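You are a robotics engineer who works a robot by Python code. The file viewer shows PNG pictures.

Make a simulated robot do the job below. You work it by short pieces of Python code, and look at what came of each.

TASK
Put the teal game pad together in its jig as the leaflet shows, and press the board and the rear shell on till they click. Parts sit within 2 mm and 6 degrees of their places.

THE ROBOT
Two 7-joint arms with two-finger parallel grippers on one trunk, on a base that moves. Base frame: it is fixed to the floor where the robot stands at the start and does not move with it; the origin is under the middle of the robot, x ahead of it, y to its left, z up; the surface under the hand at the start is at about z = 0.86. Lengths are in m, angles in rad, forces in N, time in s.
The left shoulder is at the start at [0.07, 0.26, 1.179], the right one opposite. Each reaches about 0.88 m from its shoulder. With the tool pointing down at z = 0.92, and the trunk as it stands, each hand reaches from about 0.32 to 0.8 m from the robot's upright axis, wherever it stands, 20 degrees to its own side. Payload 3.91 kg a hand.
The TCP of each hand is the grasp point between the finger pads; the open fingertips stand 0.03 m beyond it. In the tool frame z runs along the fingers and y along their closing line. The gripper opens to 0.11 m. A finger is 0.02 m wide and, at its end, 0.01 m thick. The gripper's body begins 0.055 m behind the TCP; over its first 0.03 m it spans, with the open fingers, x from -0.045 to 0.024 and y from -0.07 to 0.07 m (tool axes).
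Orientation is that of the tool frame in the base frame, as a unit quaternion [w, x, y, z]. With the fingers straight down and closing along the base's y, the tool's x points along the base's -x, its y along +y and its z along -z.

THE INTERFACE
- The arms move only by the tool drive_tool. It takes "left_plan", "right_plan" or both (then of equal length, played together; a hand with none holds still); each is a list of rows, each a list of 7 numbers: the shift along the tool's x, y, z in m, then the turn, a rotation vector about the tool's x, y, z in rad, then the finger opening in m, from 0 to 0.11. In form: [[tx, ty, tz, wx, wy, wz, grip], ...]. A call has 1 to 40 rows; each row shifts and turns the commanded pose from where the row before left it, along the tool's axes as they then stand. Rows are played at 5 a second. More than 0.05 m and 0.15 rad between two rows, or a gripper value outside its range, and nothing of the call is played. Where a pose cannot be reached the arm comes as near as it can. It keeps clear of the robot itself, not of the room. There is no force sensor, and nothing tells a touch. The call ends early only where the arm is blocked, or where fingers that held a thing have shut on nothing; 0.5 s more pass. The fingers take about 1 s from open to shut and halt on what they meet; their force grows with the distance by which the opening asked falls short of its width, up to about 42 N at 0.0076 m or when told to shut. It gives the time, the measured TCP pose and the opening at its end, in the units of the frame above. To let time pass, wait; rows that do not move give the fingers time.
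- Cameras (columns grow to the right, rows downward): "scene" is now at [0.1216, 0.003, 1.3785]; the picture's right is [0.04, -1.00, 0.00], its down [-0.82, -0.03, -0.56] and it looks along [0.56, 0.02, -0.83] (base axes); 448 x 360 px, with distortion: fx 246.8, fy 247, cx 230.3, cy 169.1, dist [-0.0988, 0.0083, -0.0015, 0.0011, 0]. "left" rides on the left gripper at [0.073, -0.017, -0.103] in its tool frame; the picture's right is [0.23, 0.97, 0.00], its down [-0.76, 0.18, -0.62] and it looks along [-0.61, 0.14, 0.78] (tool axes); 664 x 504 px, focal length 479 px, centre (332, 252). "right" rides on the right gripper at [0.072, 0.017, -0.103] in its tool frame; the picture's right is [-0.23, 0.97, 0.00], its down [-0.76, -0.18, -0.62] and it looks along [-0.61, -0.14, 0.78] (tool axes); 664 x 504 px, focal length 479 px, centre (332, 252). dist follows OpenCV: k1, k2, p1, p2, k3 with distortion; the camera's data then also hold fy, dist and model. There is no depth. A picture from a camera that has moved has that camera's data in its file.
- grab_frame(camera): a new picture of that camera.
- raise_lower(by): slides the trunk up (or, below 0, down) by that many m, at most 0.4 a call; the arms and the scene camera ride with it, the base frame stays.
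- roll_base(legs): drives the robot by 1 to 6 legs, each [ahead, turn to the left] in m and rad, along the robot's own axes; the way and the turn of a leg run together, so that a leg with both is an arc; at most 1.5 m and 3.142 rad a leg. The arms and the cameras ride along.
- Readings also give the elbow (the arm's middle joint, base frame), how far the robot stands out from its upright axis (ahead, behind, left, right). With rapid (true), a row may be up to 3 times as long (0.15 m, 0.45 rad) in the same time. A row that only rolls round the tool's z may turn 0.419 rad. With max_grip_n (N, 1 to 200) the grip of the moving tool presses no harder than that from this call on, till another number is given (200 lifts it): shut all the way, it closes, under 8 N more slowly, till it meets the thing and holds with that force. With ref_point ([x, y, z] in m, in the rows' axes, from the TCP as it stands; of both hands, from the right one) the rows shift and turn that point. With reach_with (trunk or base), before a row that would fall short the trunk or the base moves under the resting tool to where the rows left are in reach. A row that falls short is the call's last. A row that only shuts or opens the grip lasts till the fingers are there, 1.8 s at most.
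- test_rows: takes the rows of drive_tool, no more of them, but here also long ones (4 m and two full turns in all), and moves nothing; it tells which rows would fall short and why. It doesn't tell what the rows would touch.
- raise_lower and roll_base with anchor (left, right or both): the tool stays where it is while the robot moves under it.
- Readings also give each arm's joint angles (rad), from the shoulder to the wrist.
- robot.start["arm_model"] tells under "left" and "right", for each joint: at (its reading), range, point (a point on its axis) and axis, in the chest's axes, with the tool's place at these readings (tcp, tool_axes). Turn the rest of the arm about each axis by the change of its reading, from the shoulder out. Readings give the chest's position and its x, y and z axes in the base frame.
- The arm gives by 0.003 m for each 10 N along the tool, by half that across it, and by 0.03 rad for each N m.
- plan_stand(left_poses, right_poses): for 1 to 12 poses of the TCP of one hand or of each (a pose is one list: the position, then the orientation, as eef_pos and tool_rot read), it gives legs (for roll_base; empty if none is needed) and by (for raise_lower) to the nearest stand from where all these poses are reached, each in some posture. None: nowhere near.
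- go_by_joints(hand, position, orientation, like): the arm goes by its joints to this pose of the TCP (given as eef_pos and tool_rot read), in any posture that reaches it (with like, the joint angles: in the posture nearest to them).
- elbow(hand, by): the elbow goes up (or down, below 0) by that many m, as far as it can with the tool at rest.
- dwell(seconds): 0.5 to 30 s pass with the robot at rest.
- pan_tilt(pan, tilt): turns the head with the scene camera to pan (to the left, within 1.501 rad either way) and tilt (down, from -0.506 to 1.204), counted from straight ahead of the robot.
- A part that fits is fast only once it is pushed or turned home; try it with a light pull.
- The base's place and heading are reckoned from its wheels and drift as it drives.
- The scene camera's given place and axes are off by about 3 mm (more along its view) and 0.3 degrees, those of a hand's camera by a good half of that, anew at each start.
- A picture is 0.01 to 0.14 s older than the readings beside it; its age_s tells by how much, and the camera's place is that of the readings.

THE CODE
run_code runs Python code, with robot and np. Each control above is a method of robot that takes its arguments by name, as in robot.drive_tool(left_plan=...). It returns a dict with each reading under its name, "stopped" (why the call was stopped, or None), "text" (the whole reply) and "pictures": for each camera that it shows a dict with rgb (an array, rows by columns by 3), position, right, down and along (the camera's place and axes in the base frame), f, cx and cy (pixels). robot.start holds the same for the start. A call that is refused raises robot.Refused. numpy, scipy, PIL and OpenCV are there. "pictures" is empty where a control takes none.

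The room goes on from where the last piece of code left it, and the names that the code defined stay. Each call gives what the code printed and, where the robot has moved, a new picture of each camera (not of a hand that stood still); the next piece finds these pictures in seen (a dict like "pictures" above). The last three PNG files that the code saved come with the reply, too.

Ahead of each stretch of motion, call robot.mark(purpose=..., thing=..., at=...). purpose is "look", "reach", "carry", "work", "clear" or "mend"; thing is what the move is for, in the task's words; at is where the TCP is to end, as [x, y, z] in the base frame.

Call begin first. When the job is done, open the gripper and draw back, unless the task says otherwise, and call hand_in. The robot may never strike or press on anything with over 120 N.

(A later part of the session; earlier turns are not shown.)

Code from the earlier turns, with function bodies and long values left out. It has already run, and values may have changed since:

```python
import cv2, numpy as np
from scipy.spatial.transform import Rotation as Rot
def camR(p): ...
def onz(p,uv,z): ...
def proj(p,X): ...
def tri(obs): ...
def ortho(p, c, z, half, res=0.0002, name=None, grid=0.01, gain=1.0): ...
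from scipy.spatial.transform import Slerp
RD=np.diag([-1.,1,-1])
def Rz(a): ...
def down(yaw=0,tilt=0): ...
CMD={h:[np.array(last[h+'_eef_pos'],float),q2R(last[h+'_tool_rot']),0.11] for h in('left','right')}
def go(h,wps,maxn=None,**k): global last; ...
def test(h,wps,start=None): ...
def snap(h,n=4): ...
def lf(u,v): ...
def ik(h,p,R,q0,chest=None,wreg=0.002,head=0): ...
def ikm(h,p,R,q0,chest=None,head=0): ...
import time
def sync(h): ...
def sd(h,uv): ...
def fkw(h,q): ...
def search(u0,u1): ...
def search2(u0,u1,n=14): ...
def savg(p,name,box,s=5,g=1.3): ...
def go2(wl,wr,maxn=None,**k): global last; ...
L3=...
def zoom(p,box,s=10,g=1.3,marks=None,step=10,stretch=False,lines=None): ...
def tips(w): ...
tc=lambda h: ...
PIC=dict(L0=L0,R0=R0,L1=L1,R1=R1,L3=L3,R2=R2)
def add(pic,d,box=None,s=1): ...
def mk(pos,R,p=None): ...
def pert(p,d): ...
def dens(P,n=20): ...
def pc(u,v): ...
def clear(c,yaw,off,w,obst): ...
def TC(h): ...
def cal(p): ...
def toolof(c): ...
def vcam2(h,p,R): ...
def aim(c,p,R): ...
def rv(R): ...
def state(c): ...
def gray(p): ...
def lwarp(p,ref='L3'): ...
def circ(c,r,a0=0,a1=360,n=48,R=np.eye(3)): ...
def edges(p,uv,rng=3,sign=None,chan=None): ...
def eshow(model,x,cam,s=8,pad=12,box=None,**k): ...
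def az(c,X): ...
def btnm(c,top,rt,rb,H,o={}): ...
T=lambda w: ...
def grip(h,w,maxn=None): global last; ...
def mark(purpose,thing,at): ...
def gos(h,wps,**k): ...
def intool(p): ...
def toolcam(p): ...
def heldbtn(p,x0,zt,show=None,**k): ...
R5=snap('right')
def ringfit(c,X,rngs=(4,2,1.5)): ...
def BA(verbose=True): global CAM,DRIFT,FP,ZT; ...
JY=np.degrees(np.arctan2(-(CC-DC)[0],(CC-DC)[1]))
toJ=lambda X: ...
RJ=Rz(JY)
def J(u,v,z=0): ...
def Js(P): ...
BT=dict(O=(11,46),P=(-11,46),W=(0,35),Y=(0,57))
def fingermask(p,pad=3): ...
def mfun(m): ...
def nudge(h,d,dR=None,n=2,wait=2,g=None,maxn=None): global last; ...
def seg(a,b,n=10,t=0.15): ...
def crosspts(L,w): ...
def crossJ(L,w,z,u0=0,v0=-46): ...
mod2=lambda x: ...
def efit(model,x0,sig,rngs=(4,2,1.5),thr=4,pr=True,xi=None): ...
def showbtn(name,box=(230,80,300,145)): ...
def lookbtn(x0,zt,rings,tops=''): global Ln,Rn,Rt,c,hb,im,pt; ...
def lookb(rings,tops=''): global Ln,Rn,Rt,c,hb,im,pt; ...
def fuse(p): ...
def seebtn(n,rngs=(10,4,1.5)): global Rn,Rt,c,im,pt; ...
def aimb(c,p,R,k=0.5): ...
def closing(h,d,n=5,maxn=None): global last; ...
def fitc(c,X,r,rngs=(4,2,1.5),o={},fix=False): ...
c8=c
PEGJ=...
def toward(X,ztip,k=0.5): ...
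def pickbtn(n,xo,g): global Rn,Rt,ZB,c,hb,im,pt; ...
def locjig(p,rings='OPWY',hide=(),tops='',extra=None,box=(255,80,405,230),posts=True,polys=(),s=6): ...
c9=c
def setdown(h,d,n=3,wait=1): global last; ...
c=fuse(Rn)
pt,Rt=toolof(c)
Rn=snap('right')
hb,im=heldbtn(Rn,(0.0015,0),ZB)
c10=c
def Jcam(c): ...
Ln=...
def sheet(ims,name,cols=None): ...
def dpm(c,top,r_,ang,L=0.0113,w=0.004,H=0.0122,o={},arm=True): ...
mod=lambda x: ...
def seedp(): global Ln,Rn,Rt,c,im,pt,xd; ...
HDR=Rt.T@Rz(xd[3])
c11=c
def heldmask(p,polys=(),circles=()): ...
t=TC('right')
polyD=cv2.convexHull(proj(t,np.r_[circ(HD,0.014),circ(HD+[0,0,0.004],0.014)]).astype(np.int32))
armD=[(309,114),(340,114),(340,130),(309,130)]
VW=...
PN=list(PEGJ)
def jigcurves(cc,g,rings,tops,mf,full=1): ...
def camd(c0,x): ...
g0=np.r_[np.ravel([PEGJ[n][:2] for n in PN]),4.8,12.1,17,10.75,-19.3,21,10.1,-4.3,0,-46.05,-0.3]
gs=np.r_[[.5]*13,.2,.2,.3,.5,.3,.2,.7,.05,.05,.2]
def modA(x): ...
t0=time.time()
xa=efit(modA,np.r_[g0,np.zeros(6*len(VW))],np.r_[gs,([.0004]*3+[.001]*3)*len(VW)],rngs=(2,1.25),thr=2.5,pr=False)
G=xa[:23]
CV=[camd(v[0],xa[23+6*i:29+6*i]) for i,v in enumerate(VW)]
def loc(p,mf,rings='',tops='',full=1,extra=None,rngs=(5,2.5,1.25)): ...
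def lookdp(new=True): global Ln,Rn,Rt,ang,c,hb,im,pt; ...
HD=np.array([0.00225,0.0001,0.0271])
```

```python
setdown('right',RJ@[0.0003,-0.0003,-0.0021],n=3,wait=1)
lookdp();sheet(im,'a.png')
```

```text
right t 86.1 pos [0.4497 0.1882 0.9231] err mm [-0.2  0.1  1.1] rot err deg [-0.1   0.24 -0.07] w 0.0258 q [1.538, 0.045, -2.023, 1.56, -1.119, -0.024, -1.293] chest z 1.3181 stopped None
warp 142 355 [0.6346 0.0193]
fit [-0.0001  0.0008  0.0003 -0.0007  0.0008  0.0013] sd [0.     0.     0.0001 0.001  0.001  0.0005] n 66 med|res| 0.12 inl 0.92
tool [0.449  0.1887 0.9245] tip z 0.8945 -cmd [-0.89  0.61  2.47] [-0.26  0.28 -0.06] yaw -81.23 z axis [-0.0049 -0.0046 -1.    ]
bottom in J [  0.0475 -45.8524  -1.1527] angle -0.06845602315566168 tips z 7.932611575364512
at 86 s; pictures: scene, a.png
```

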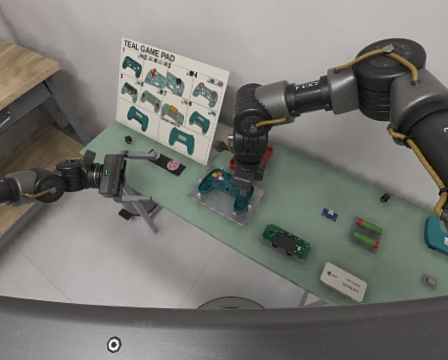

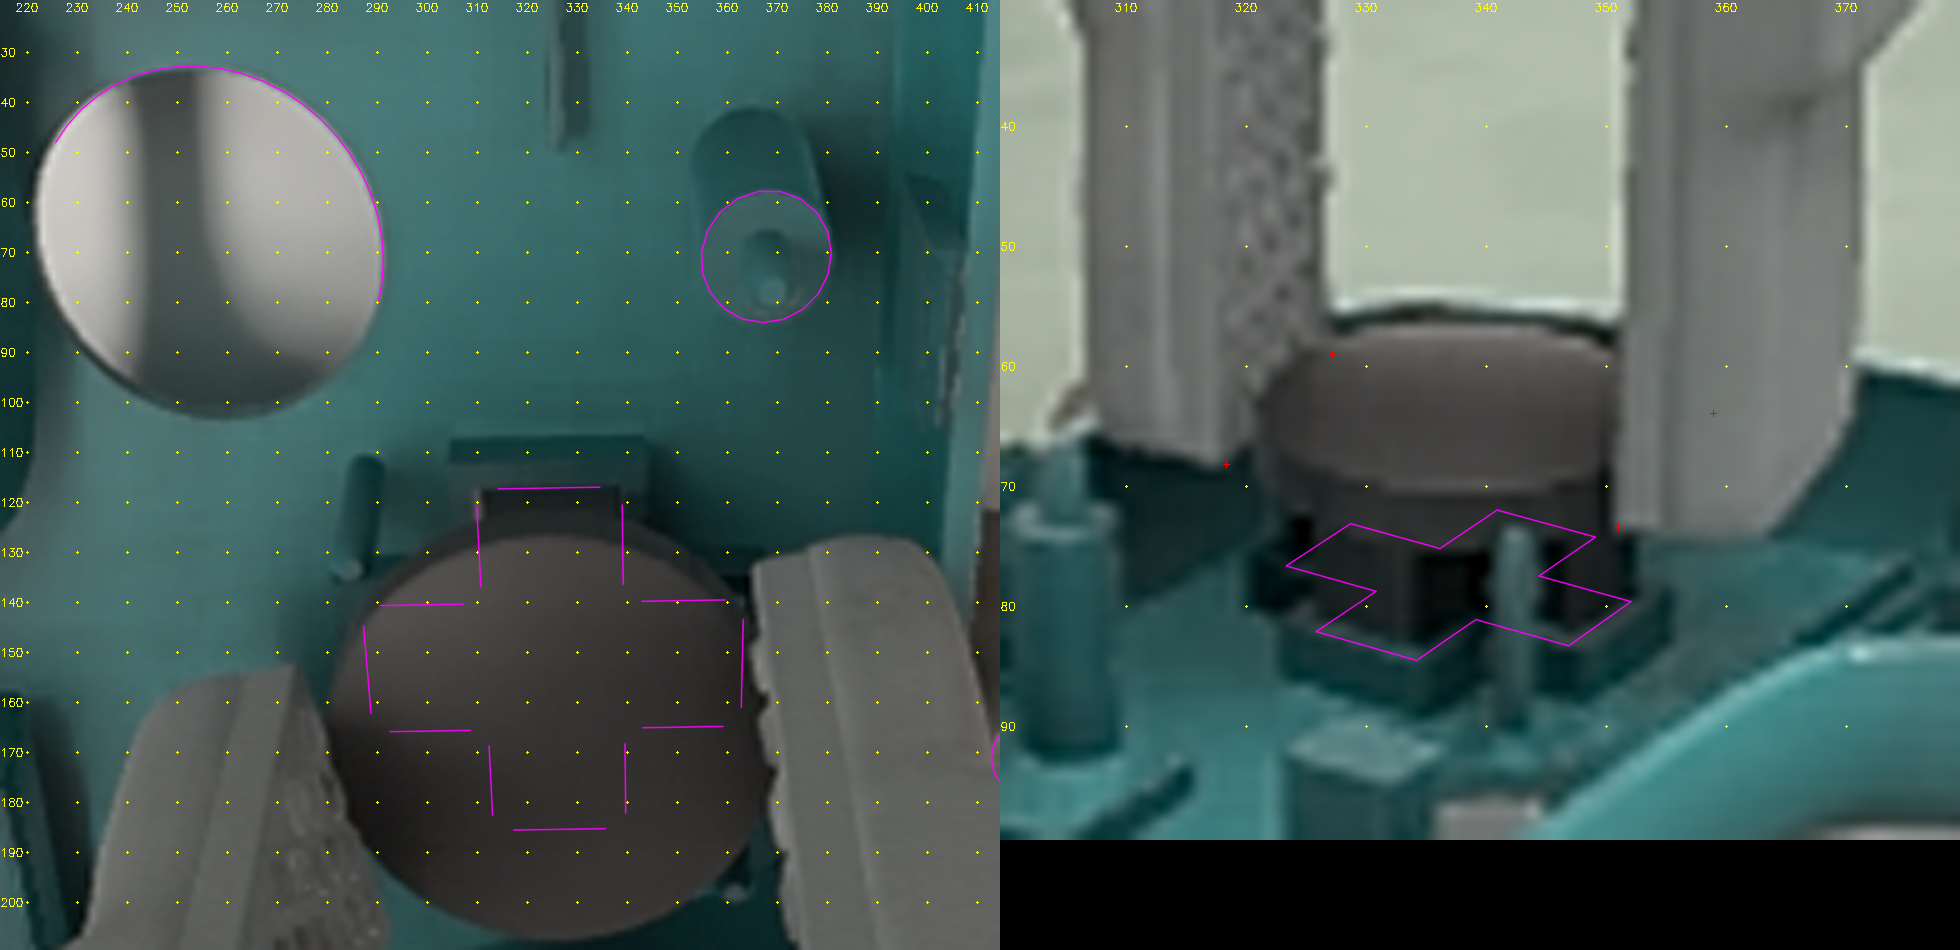

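```python
mark("clear","cross key (d-pad)",CMD['right'][0]);grip('right',0.0305)
lookdp()
mod=lambda x:dpm(c,J(*x),0.01352,0,arm=False,o=dict(mask=heldmask(Rn)))
efit(mod,[0,-46,4.3],[.3,.3,2],rngs=(4,2,1.5))
sheet([im[0],zoom(Ln,(300,30,380,100),s=12)],'a.png')
sheet([zoom(PIC['R10'],(25,295,140,380),s=9),zoom(L3,(90,245,215,300),s=7)],'b.png')
```

```text
right t 87.2 pos [0.4497 0.1876 0.9234] err mm [-0.2 -0.5  1.4] rot err deg [-0.09  0.07 -0.07] w 0.0295 q [1.538, 0.047, -2.023, 1.562, -1.119, -0.026, -1.293] chest z 1.3181 stopped None
warp 155 355 [0.5877 0.2129]
fit [ 0.0001 -0.0006  0.0003 -0.0001 -0.0005 -0.0039] sd [0.     0.0001 0.0001 0.001  0.001  0.0007] n 70 med|res| 0.25 inl 0.84
tool [0.4491 0.1877 0.925 ] tip z 0.8950 -cmd [-0.82 -0.36  2.99] [-0.25  0.01 -0.29] yaw -81.46 z axis [-0.0002 -0.0044 -1.    ]
bottom in J [  0.3672 -46.7993  -0.6267] angle -0.2909398287564642 tips z 8.459365039252265
fit [  0.0775 -46.1205   3.2544] sd [0.0254 0.0786 0.1489] n 65 med|res| 0.11 inl 0.98
at 87 s; pictures: scene, right, a.png, b.png
```

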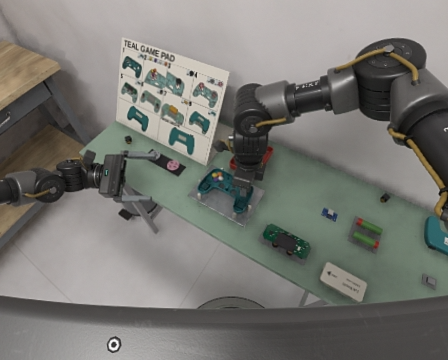

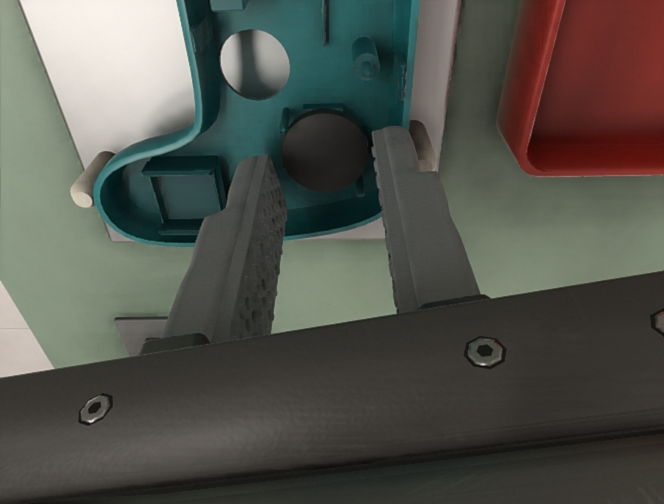

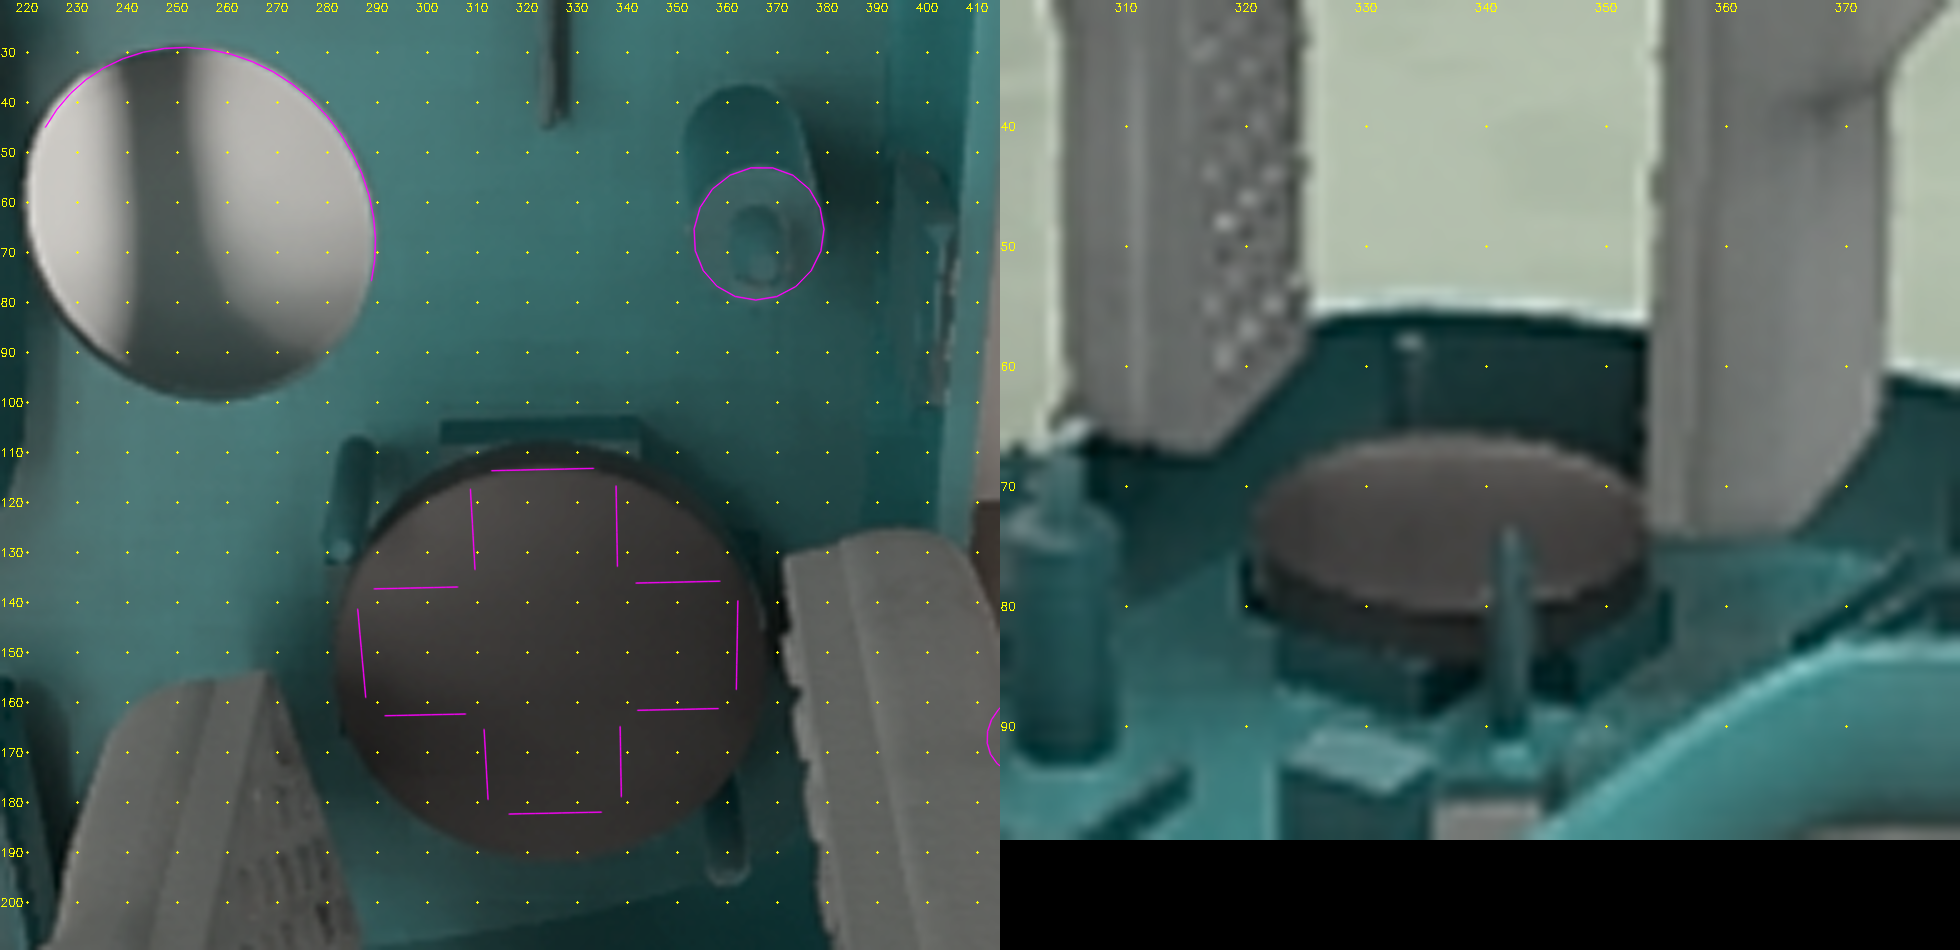

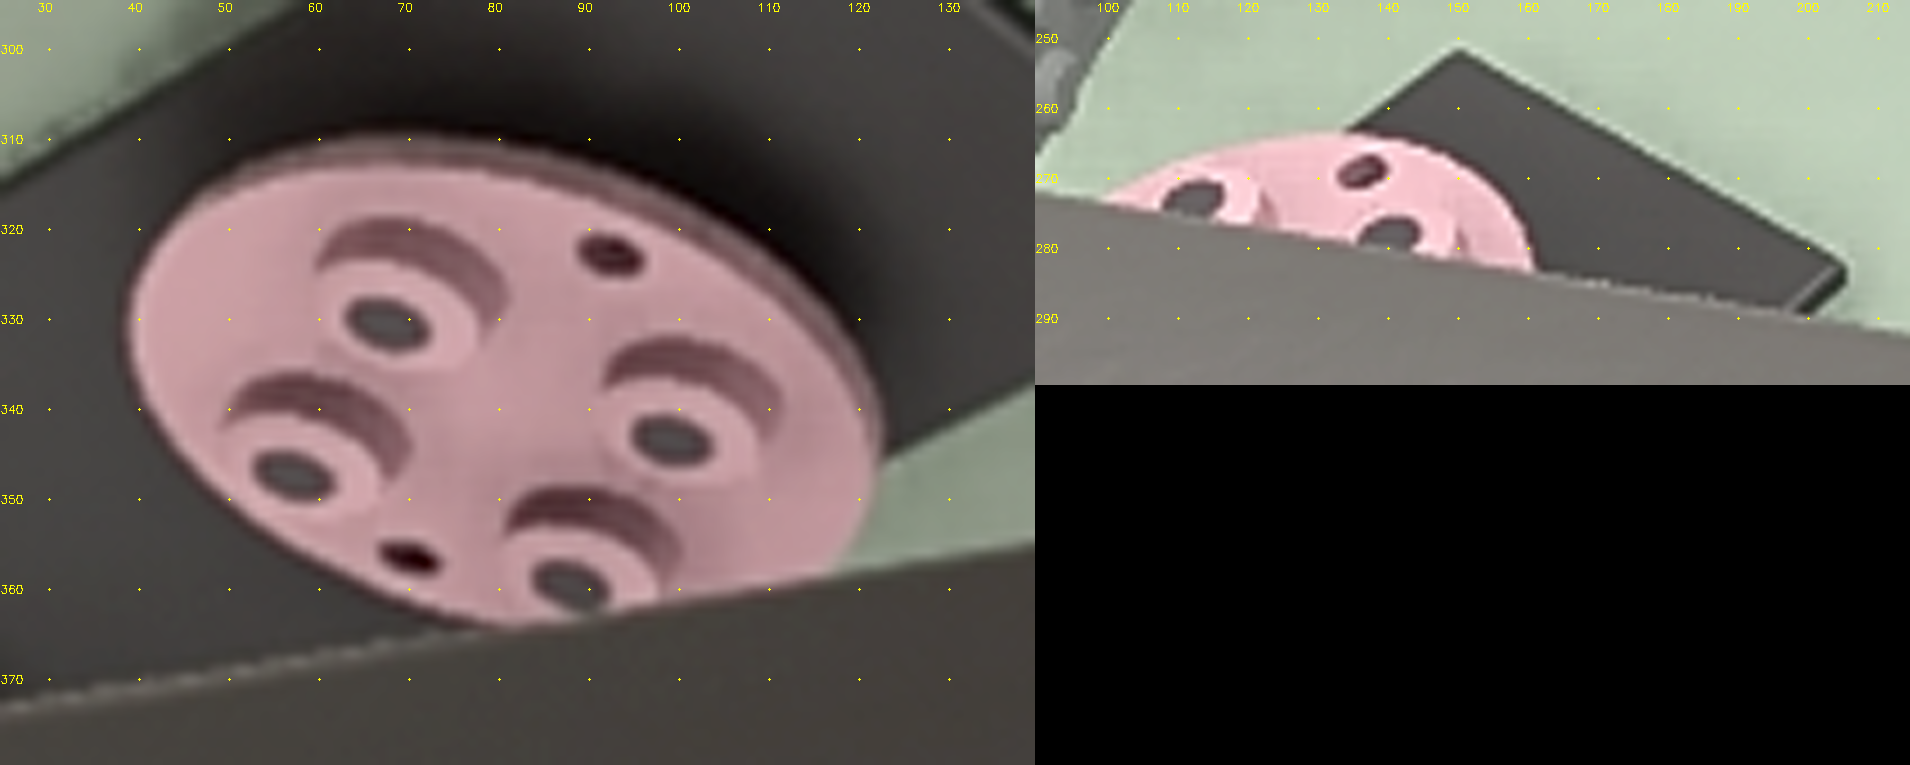

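```python
def shellshift(Ln,pts):
    a=np.array(pts,np.float32).reshape(-1,1,2);b,st,er=cv2.calcOpticalFlowPyrLK(gray(L3),gray(Ln),a,None,winSize=(13,13),maxLevel=0)
    print((b-a).reshape(-1,2).round(2).tolist(),er.ravel().round(0))
shellshift(Ln,[(227,117),(349,147),(320,122),(432,80),(300,123),(372,85),(333,160),(306,134)])
shellshift(Ln,[(278,160),(355,163),(437,90),(337,235)])
print('hole',tri([(CV[3],(92.4,323)),(CAM['L3'],(136.3,269)),(CAM['L1'],(324.7,179.1))]))
print('hole2',tri([(CV[3],(70,356.4)),(CAM['L1'],(348.3,188.5))]))
print('plate',tri([(CV[3],(169,322)),(CAM['L3'],(205,282)),(CAM['L1'],(329,150))]))
sheet([ortho(CAM['L1'],(0.437,0.48),0.87,(0.035,0.075),res=0.0001)],'a.png')
```

```text
[[-0.10999999940395355, 0.12999999523162842], [0.25999999046325684, -0.019999999552965164], [0.2199999988079071, 0.10999999940395355], [0.11999999731779099, 0.18000000715255737], [-0.1599999964237213, 0.20999999344348907], [-0.47999998927116394, 0.23999999463558197], [0.36000001430511475, -0.20000000298023224], [-0.25999999046325684, 0.10999999940395355]] [10.  8.  7.  6.  9.  8.  5. 10.]
[[-0.3199999928474426, 0.4399999976158142], [-0.019999999552965164, 0.6800000071525574], [-0.05000000074505806, 0.2800000011920929], [-0.44999998807907104, 0.550000011920929]] [10. 12.  7.  9.]
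hole (array([0.4382, 0.4224, 0.8746]), [array([ 0.8, -0.4]), array([ 0.2, -0.1]), array([0.1, 0.4])])
hole2 (array([0.4291, 0.4532, 0.8745]), [array([ 0.8, -0.2]), array([0. , 0.3])])
plate (array([0.4099, 0.4044, 0.8627]), [array([0.3, 0. ]), array([0.7, 0.4]), array([-0.1,  0.4])])
at 87 s; pictures: a.png
```

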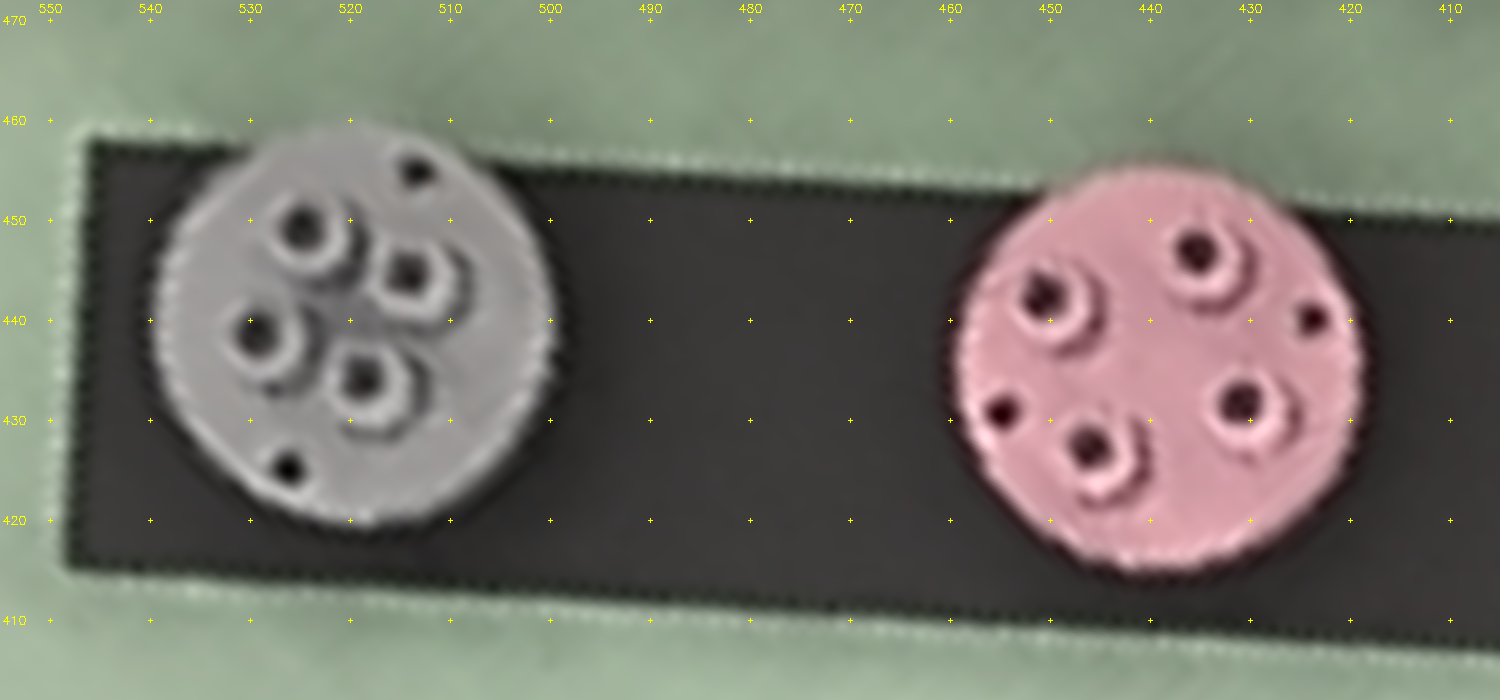

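```python
MATS={'pink':np.array([0.4336,0.4378,0.8746]),'grey':(onz(CAM['L1'],(368.7,225.1),0.8746)+onz(CAM['L1'],(391.4,216.6),0.8746))/2};MANG={'pink':106.5,'grey':156.5};print(MATS)
Rg=down(100);tg=MATS['pink']+[0,0,0.06];p0=CMD['right'][0]
wl=[((0.385,0.436,0.985),Slerp([0,1],Rot.from_matrix([CMD['left'][1],Rg]))(0.65).as_matrix(),0.07),(tg+[0,0,0.025],Rg,0.054),(tg,Rg,0.054,0.02)]
wr=[(p0+[0,0,0.045],None,None,0.015),((0.43,-0.05,0.97),down(-92),0.06,0.025)]
a=test('left',wl+[(tg-[0,0,0.032],Rg),(J(0,46,80),down(125)),(MATS['grey']+[0,0,0.06],down(100)),(MATS['grey']+[0,0,0.028],down(100)),(J(0,-46,80),down(75)),(J(0,-46,38),down(75))]);b=test('right',wr)
if 'every row' in a['text'] and 'every row' in b['text']:
    mark("reach","pink rubber mat",tg-[0,0,0.032])
    r=go2(wl,wr)
    LM0=snap('left');state(fuse(LM0))
    uv=proj(TC('left'),T(LM0['w']));print(uv)
    sheet([zoom(LM0,(200,55,460,235),s=7,marks=uv)],'a.png')
```

```text
{'pink': array([0.4336, 0.4378, 0.8746]), 'grey': array([0.4378, 0.5172, 0.8746])}
left hand would fall short: row 8, 9 (row 8: the arm would meet the other arm; short by 0.135 m and 0.175 rad; the last pose is in reach with the trunk moved by -0.35 m; with reach_with the robot looks for a place from which the rows are in reach)
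every row is in reach
at 87 s; pictures: scene
```

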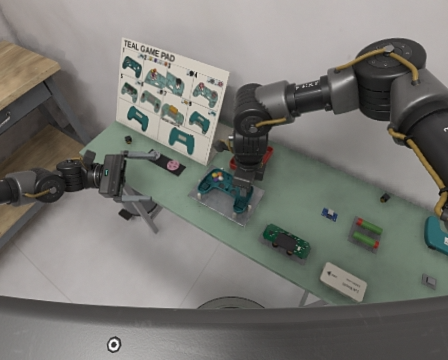

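```python
mark("reach","pink rubber mat",tg-[0,0,0.032])
r=go2(wl,wr)
LM0=snap('left');state(fuse(LM0));RB0=snap('right')
uv=proj(TC('left'),T(LM0['w']));print(uv)
sheet([zoom(LM0,(200,55,460,235),s=7,marks=uv)],'a.png')
```

```text
left t 90.5 pos [0.4315 0.4397 0.9344] err mm [-2.1  1.9 -0.2] rot err deg [-0.18  0.15 -0.18] w 0.0542 q [1.635, 0.25, -2.218, 1.346, -0.963, 0.197, -2.318] chest z 1.318 stopped None
right t 90.5 pos [ 0.4287 -0.0509  0.9716] err mm [-1.3 -0.9  1.6] rot err deg [-0.08 -0.08 -0.11] w 0.0588 q [1.644, 0.616, -2.079, 2.367, -1.192, -0.283, -0.939] chest z 1.318 stopped None
tool [0.4326 0.4394 0.9334] tip z 0.9034 -cmd [-0.98  1.56 -1.21] [-0.19  0.08  0.11] yaw 100.11 z axis [-0.0014 -0.0033 -1.    ]
[[247.7341 125.2386]
 [240.739  179.3576]
 [422.1743 162.5993]
 [403.052  211.4517]]
at 90 s; pictures: scene, right, left, a.png
```

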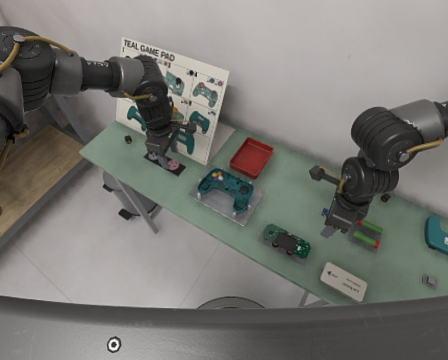

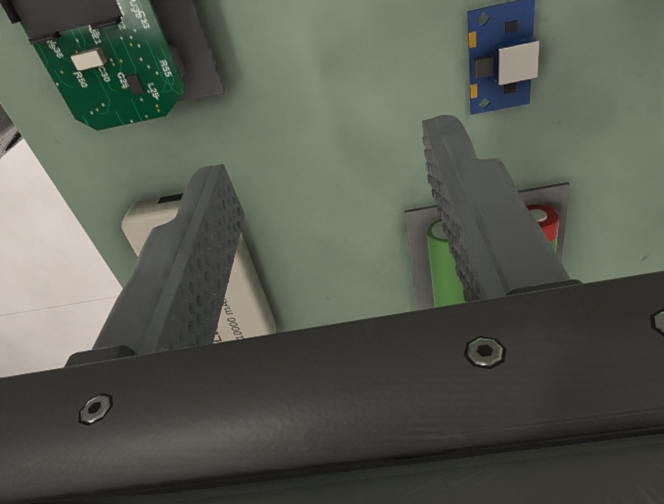

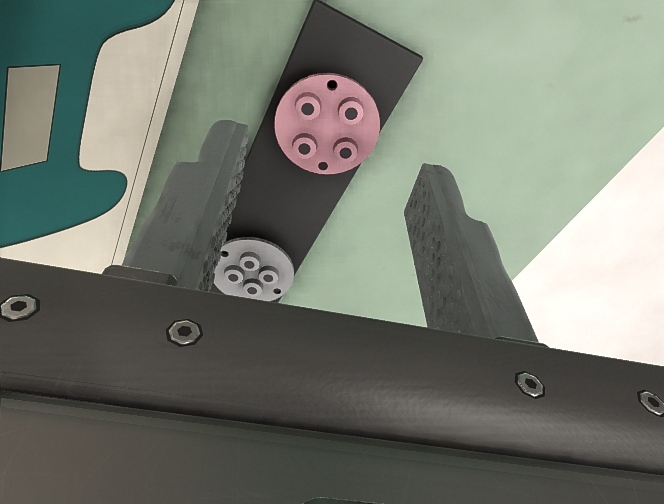

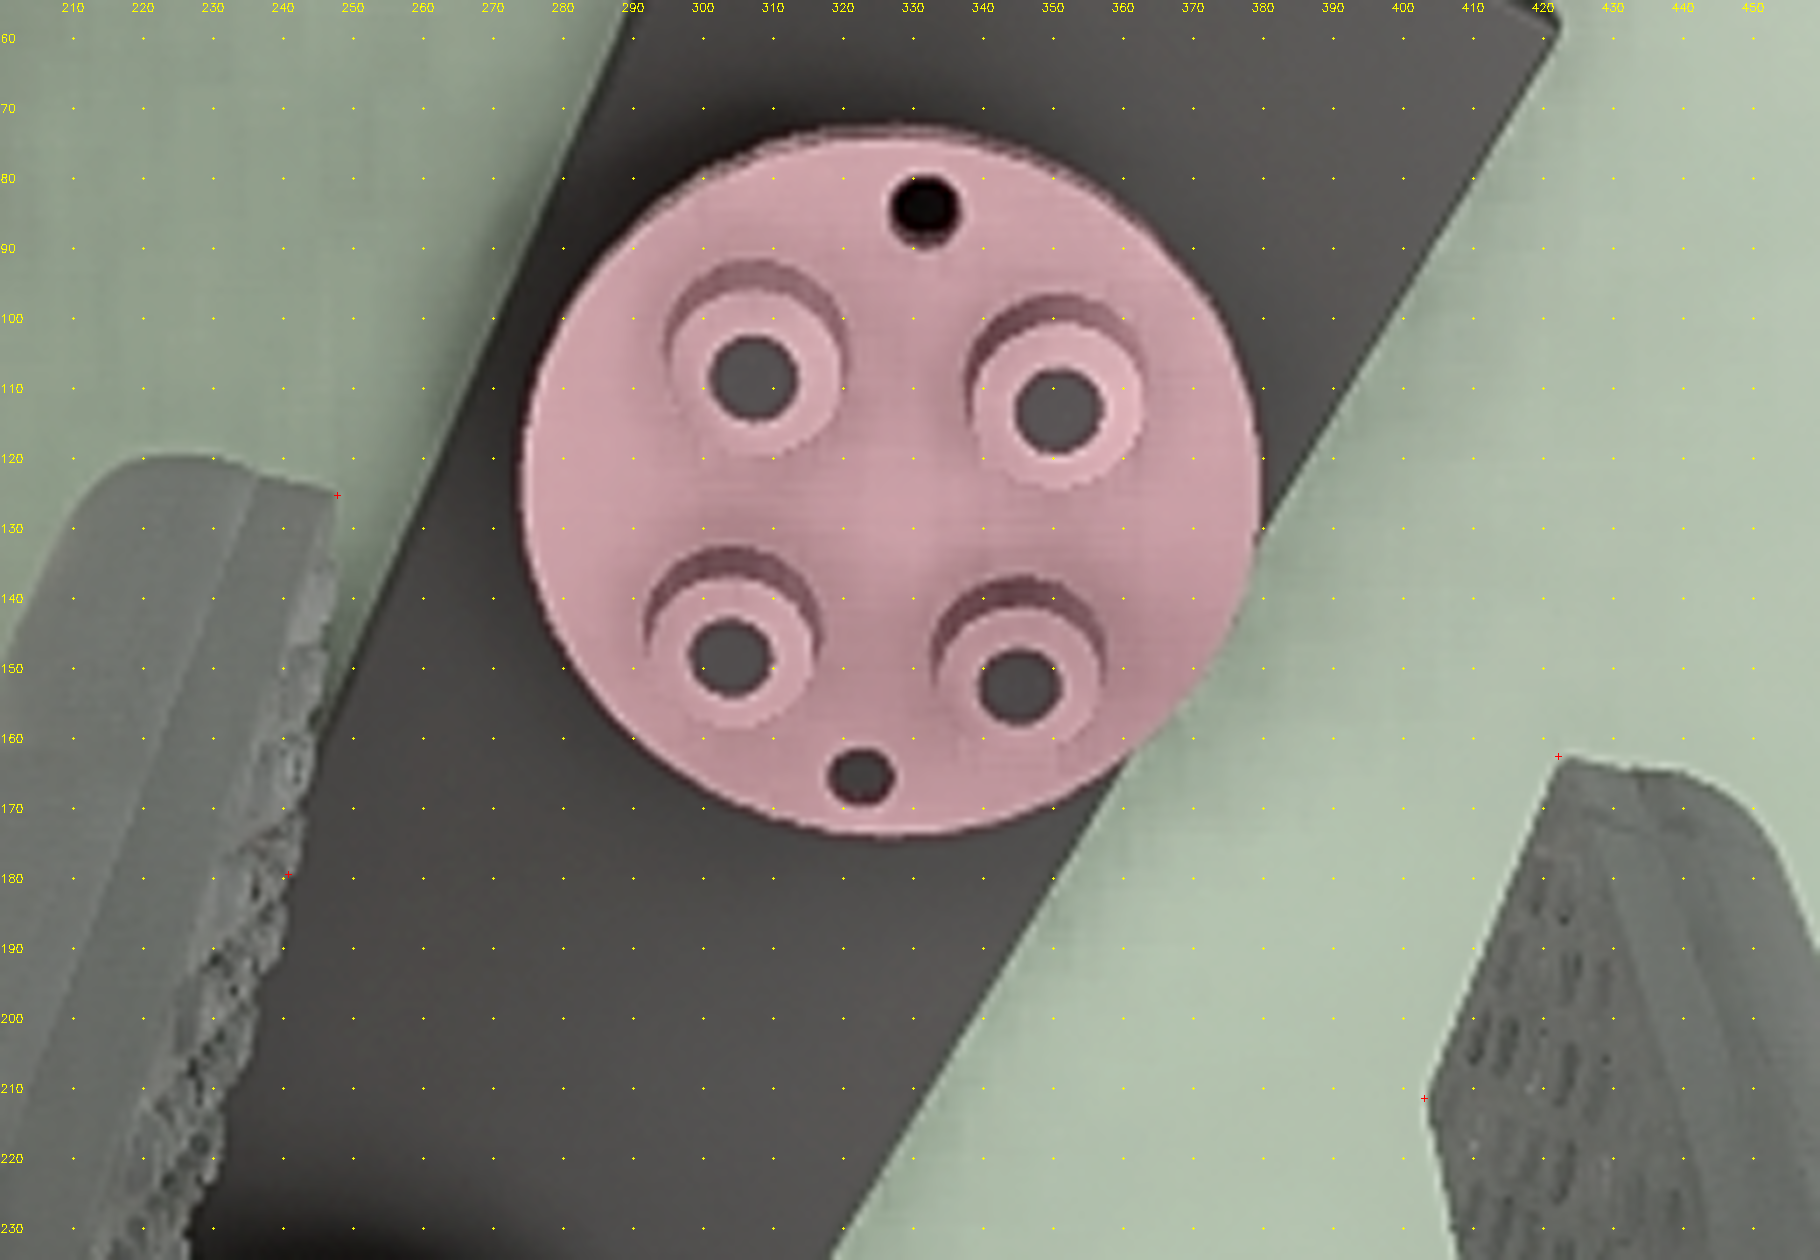

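```python
LUM=(.33,.33,.33)
def matm(c,X,R,g,mf=None):
    """g: r, hole dist, hole r, pill dist, pill z, pill r (mm)"""
    X=np.array(X);g=np.array(g)/1000;o=dict(mask=mf) if mf else {};d=R.T@(c['position']-X);a=np.degrees(np.arctan2(d[1],d[0]))
    m=[(c,circ(X,g[0],a+95,a+265,50,R),o),(c,circ(X,g[0],a-60,a+60,24,R),dict(o,chan=LUM,sign=1))]
    for s in(1,-1): m+=[(c,circ(X+R@[s*g[1],0,0],g[2],n=20,R=R),dict(o,chan=(.7,.1,.2),sign=-1))]
    for k in range(4): m+=[(c,circ(X+R@Rz(45+90*k)@[g[3],0,g[4]],g[5],n=24,R=R),dict(o,chan=LUM,sign=-1))]
    return m
c=fuse(LM0);h1,h2=onz(c,(331.7,84.8),0.8746),onz(c,(322.5,165.5),0.8746);print(h1,h2,np.linalg.norm(h1-h2))
mod=lambda x:matm(c,x[:3],Rz(x[3]),[x[4],x[5],x[6],x[7],x[8],x[9]])
xm=efit(mod,[*(h1+h2)/2,106.5,20,16,1.8,11,4,2.2],[.002,.002,.0007,3,.1,.05,.3,.05,1,.3],rngs=(3,1.5,1));print(xm[4:])
MG={'pink':xm[4:].copy()};MATS['pink']=xm[:3].copy();MANG['pink']=xm[3]
sheet([eshow(mod,xm,c,s=7)],'a.png')
```

```text
[0.4392 0.4226 0.8746] [0.4301 0.4529 0.8746] 0.031615295991362646
fit [  0.4343   0.4385   0.8728 106.7774  19.6067  15.9913   1.8258  11.0273   3.4385   2.2744] sd [0.0001 0.0002 0.0004 0.0717 0.048  0.0371 0.0216 0.028  0.0592 0.0137] n 208 med|res| 0.07 inl 0.99
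[19.6067 15.9913  1.8258 11.0273  3.4385  2.2744]
at 90 s; pictures: a.png
```

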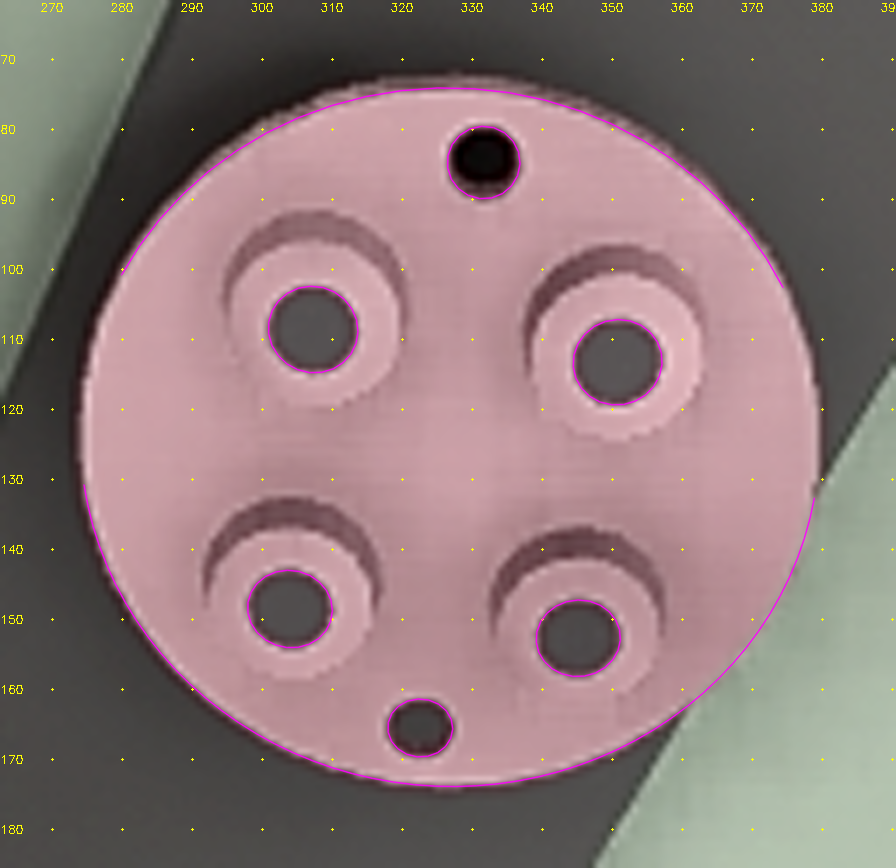

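```python
MG['pink']=np.array([19.6,16.0,1.83,11.02,3.44,2.27])
def seemat(n,tilt=False,rngs=(5,2,1)):
    global Ln,c,pt,Rt,im,HM,HMR
    Ln=snap('left');c=fuse(Ln);state(c);pt,Rt=toolof(c);mf=mfun(fingermask(Ln,2))
    RR=lambda x:cv2.Rodrigues(np.radians([x[4],x[5],0.]))[0]@Rz(x[3])
    mod=lambda x:matm(c,x[:3],RR(x),MG[n],mf)
    x=efit(mod,[*MATS[n],MANG[n],0,0],[.003,.003,.002,3]+[5 if tilt else .1]*2,rngs=rngs);MATS[n]=x[:3].copy();MANG[n]=x[3]
    HM=Rt.T@(x[:3]-pt);HMR=Rt.T@RR(x);print('in tool',HM*1000);im=eshow(mod,x,c,s=6,pad=25,marks=proj(TC('left'),T(Ln['w'])))
pt,Rt=toolof(c);OFFL=np.array([-1.0,1.4,-0.7])/1000
Rg=down(100);tg=MATS['pink']-Rg@[0,0,FP[2]-0.0020]+[0,0,0.0005]
go('left',[(tg-OFFL,Rg,0.048,0.012)])
seemat('pink');sheet([im],'a.png')
```

```text
left t 91.6 pos [0.4333 0.4388 0.902 ] err mm [-2.   1.7 -0.2] rot err deg [-0.18  0.15 -0.18] w 0.0484 q [1.573, 0.229, -2.238, 1.278, -0.927, 0.187, -2.346] chest z 1.318 stopped None
tool [0.4338 0.4389 0.9016] tip z 0.8716 -cmd [-1.56  1.78 -0.6 ] [-0.14  0.18 -0.06] yaw 99.94 z axis [-0.0031 -0.0025 -1.    ]
fit [  0.4345   0.4375   0.8731 106.6498   0.0543  -0.055 ] sd [0.     0.0001 0.0001 0.0677 0.0831 0.0824] n 208 med|res| 0.11 inl 0.99
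in tool [ 1.3617 -0.5293 28.4877]
at 92 s; pictures: scene, left, a.png
```

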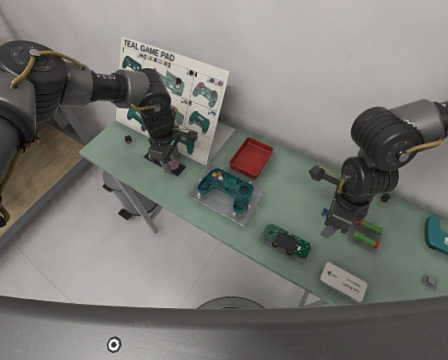

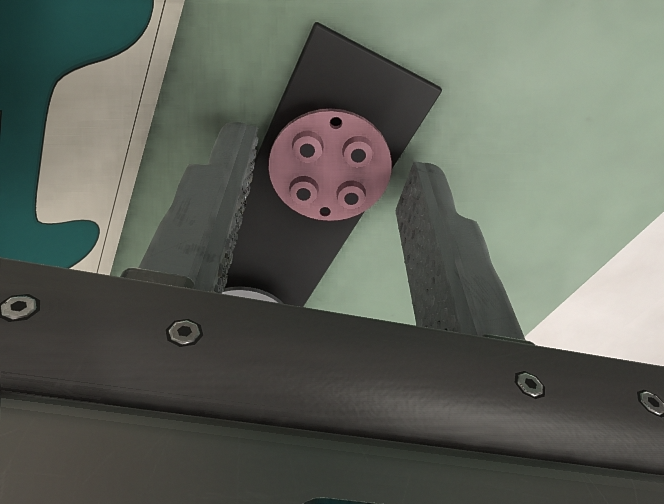

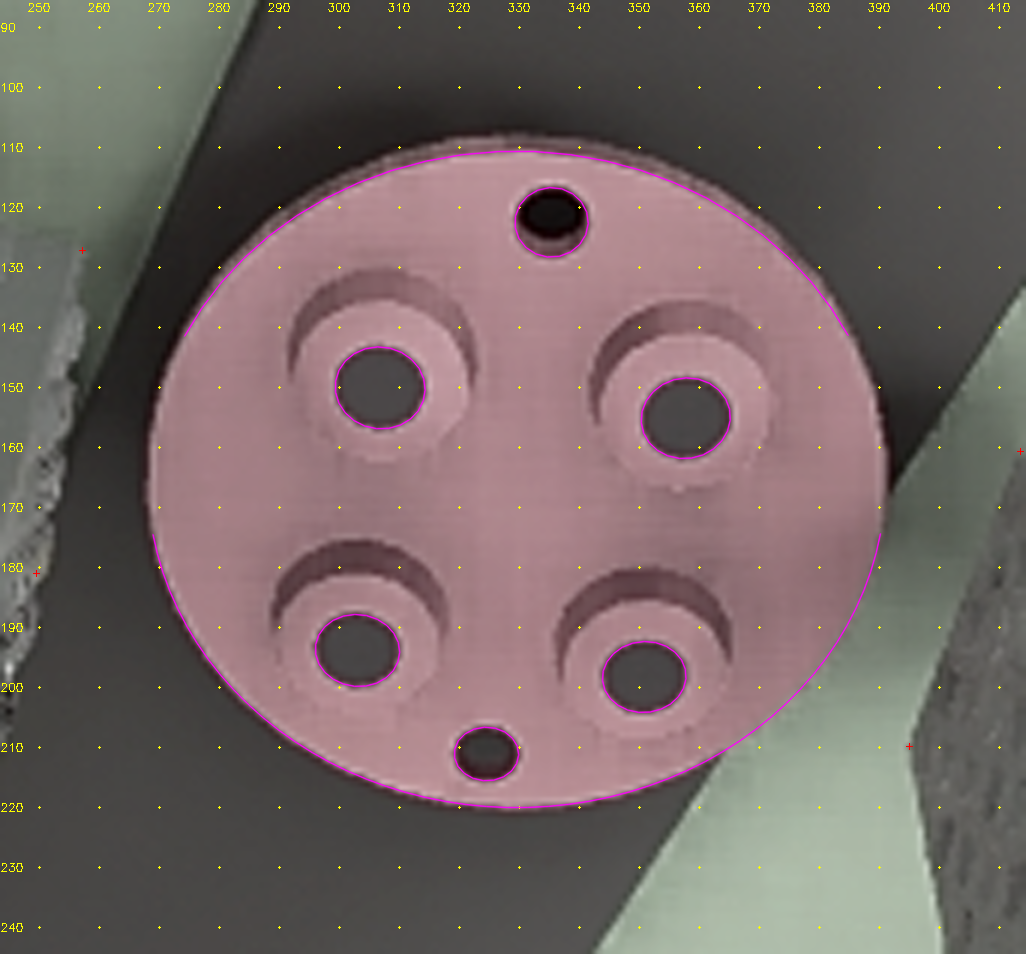

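```python
grip('left',0.0,3)
seemat('pink',True);sheet([im],'a.png');print(HMR)
```

```text
left t 93.3 pos [0.4334 0.4388 0.9021] err mm [-1.9  1.7 -0.1] rot err deg [-0.1   0.24 -0.18] w 0.0378 q [1.573, 0.229, -2.238, 1.278, -0.927, 0.187, -2.346] chest z 1.318 stopped None
tool [0.4339 0.4389 0.9017] tip z 0.8717 -cmd [-1.47  1.83 -0.5 ] [-0.14  0.16 -0.03] yaw 99.97 z axis [-0.0028 -0.0024 -1.    ]
fit [  0.4341   0.4371   0.8737 106.552   -0.0438   0.4966] sd [0.     0.0001 0.0002 0.0719 0.1664 0.1541] n 192 med|res| 0.10 inl 0.99
in tool [ 1.7784 -0.0299 27.9911]
[[-0.9934  0.1146  0.0027]
 [ 0.1146  0.9934 -0.0055]
 [-0.0033 -0.0051 -1.    ]]
at 93 s; pictures: scene, left, a.png
```

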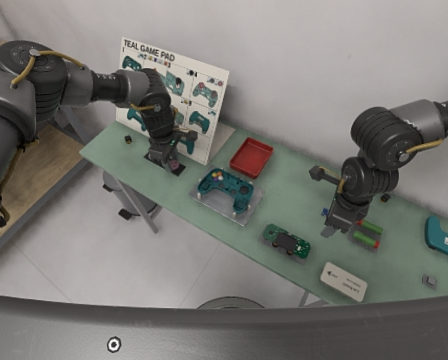

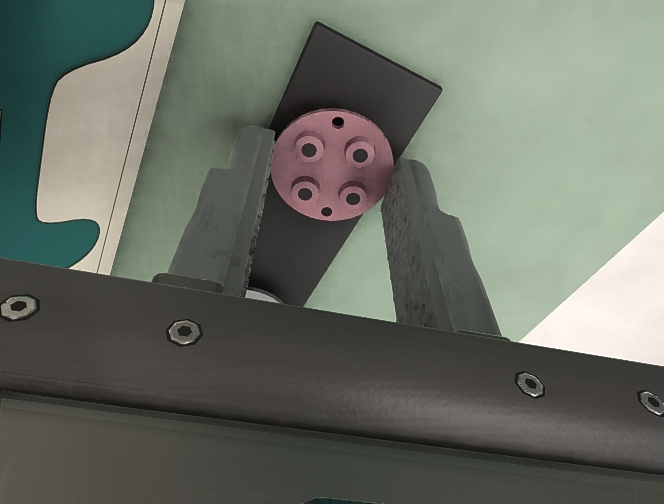

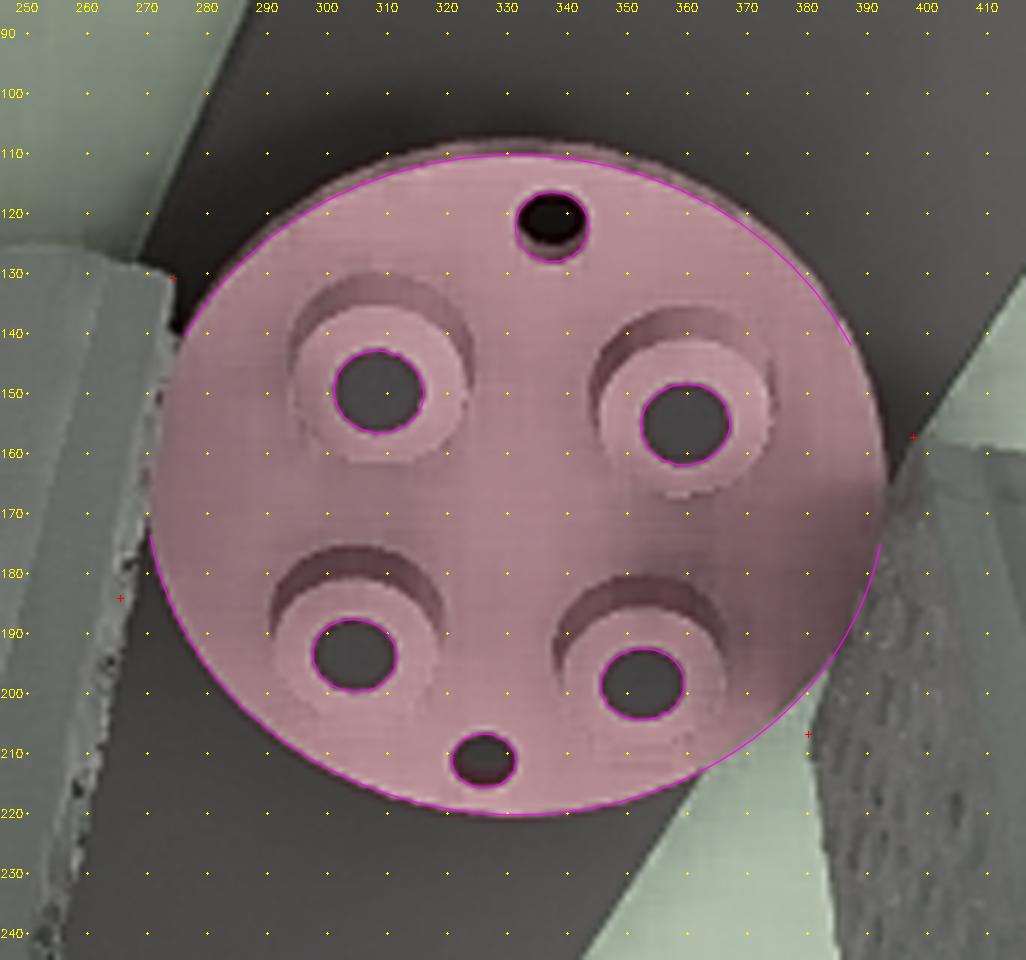

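```python
yawof=lambda R:np.degrees(np.arctan2(R[1,0],R[0,0]))
rel=MANG['pink']-yawof(Rt@RD);Rg=down(135+JY-rel);tg=J(0,46,22)-Rg@[HM[0],HM[1],FP[2]]-OFFL;p0=CMD['left'][0]
mark("carry","pink rubber mat",tg-[0,0,0.014])
r=gos('left',[(p0+[0,0,0.055],None,None,0.015),(tg+[0,0,0.018],Rg,None,0.03),(tg,Rg,None,0.012)])
def lookmat(n,v0,new=True):
    global Ln,c,pt,Rt,im,HM,HMR,ang,hb
    if new: Ln=snap('left')
    t=intool(Ln);mf=mfun(fingermask(Ln,2))
    RR=lambda x:cv2.Rodrigues(np.radians(x[3:6]))[0]@HMR
    mod=lambda x:matm(t,x[:3],RR(x),MG[n],mf)
    x=efit(mod,[*HM,0,0,0],[.001,.001,.0005,3,3,3],rngs=(3,1.5,1));HM,HMR=x[:3].copy(),RR(x)
    poly=cv2.convexHull(proj(t,np.r_[circ(HM,0.0205),circ(HM+[0,0,0.002],0.0205)]).astype(np.int32))
    c=loc(Ln,heldmask(Ln,[poly]),tops='W',full=2);pt,Rt=toolof(c);Rw=Rt@HMR;X=pt+Rt@HM;ang=yawof(Rw)-JY-135;hb=HM+[0,0,0.002]
    print('centre',toJ(X-[0,0,.002]),'angle %.2f'%ang,'normal',Rw[:,2],'tips z %.2f'%toJ(pt+Rt@[0,0,FP[2]])[2])
    for s in(1,-1): print('  hole-pin',toJ(X+Rw@[s*0.016,0,-0.002])-[-11.31*s,v0+11.31*s,9.4])
    im=[c['show']((150,0,500,280),3),zoom(Ln,(275,85,395,225),s=6,marks=proj(c,[J(11.31,v0-11.31,9.4),J(-11.31,v0+11.31,9.4)]))]
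lookmat('pink',46);sheet(im,'a.png');PIC['L12']=Ln;c12=c
```

```text
every row is in reach
left t 96.1 pos [0.4527 0.2842 0.94  ] err mm [-1.   1.7  0.7] rot err deg [-0.1   0.05 -0.11] w 0.0378 q [1.571, 0.012, -2.026, 1.374, -1.122, 0.087, -1.632] chest z 1.318 stopped None
fit [ 0.0018 -0.      0.028  -0.1454 -0.1111  0.0157] sd [0.0001 0.     0.0002 0.157  0.1656 0.0741] n 180 med|res| 0.10 inl 0.99
fit [-0.0002 -0.0001  0.0012  0.0011  0.0011  0.0017] sd [0.0001 0.     0.0001 0.0009 0.001  0.0008] n 111 med|res| 0.44 inl 0.83
tool [0.453  0.2837 0.9407] tip z 0.9107 -cmd [-0.72  1.22  1.42] [0.02 0.09 0.12] yaw 125.31 z axis [-0.0016  0.0004 -1.    ]
centre [ 0.2572 45.825  24.3753] angle 0.10 normal [0.0108 0.0004 0.9999] tips z 24.12
  hole-pin [ 0.2118 -0.1942 15.085 ]
  hole-pin [ 0.2597 -0.1599 14.8659]
at 96 s; pictures: scene, left, a.png
```

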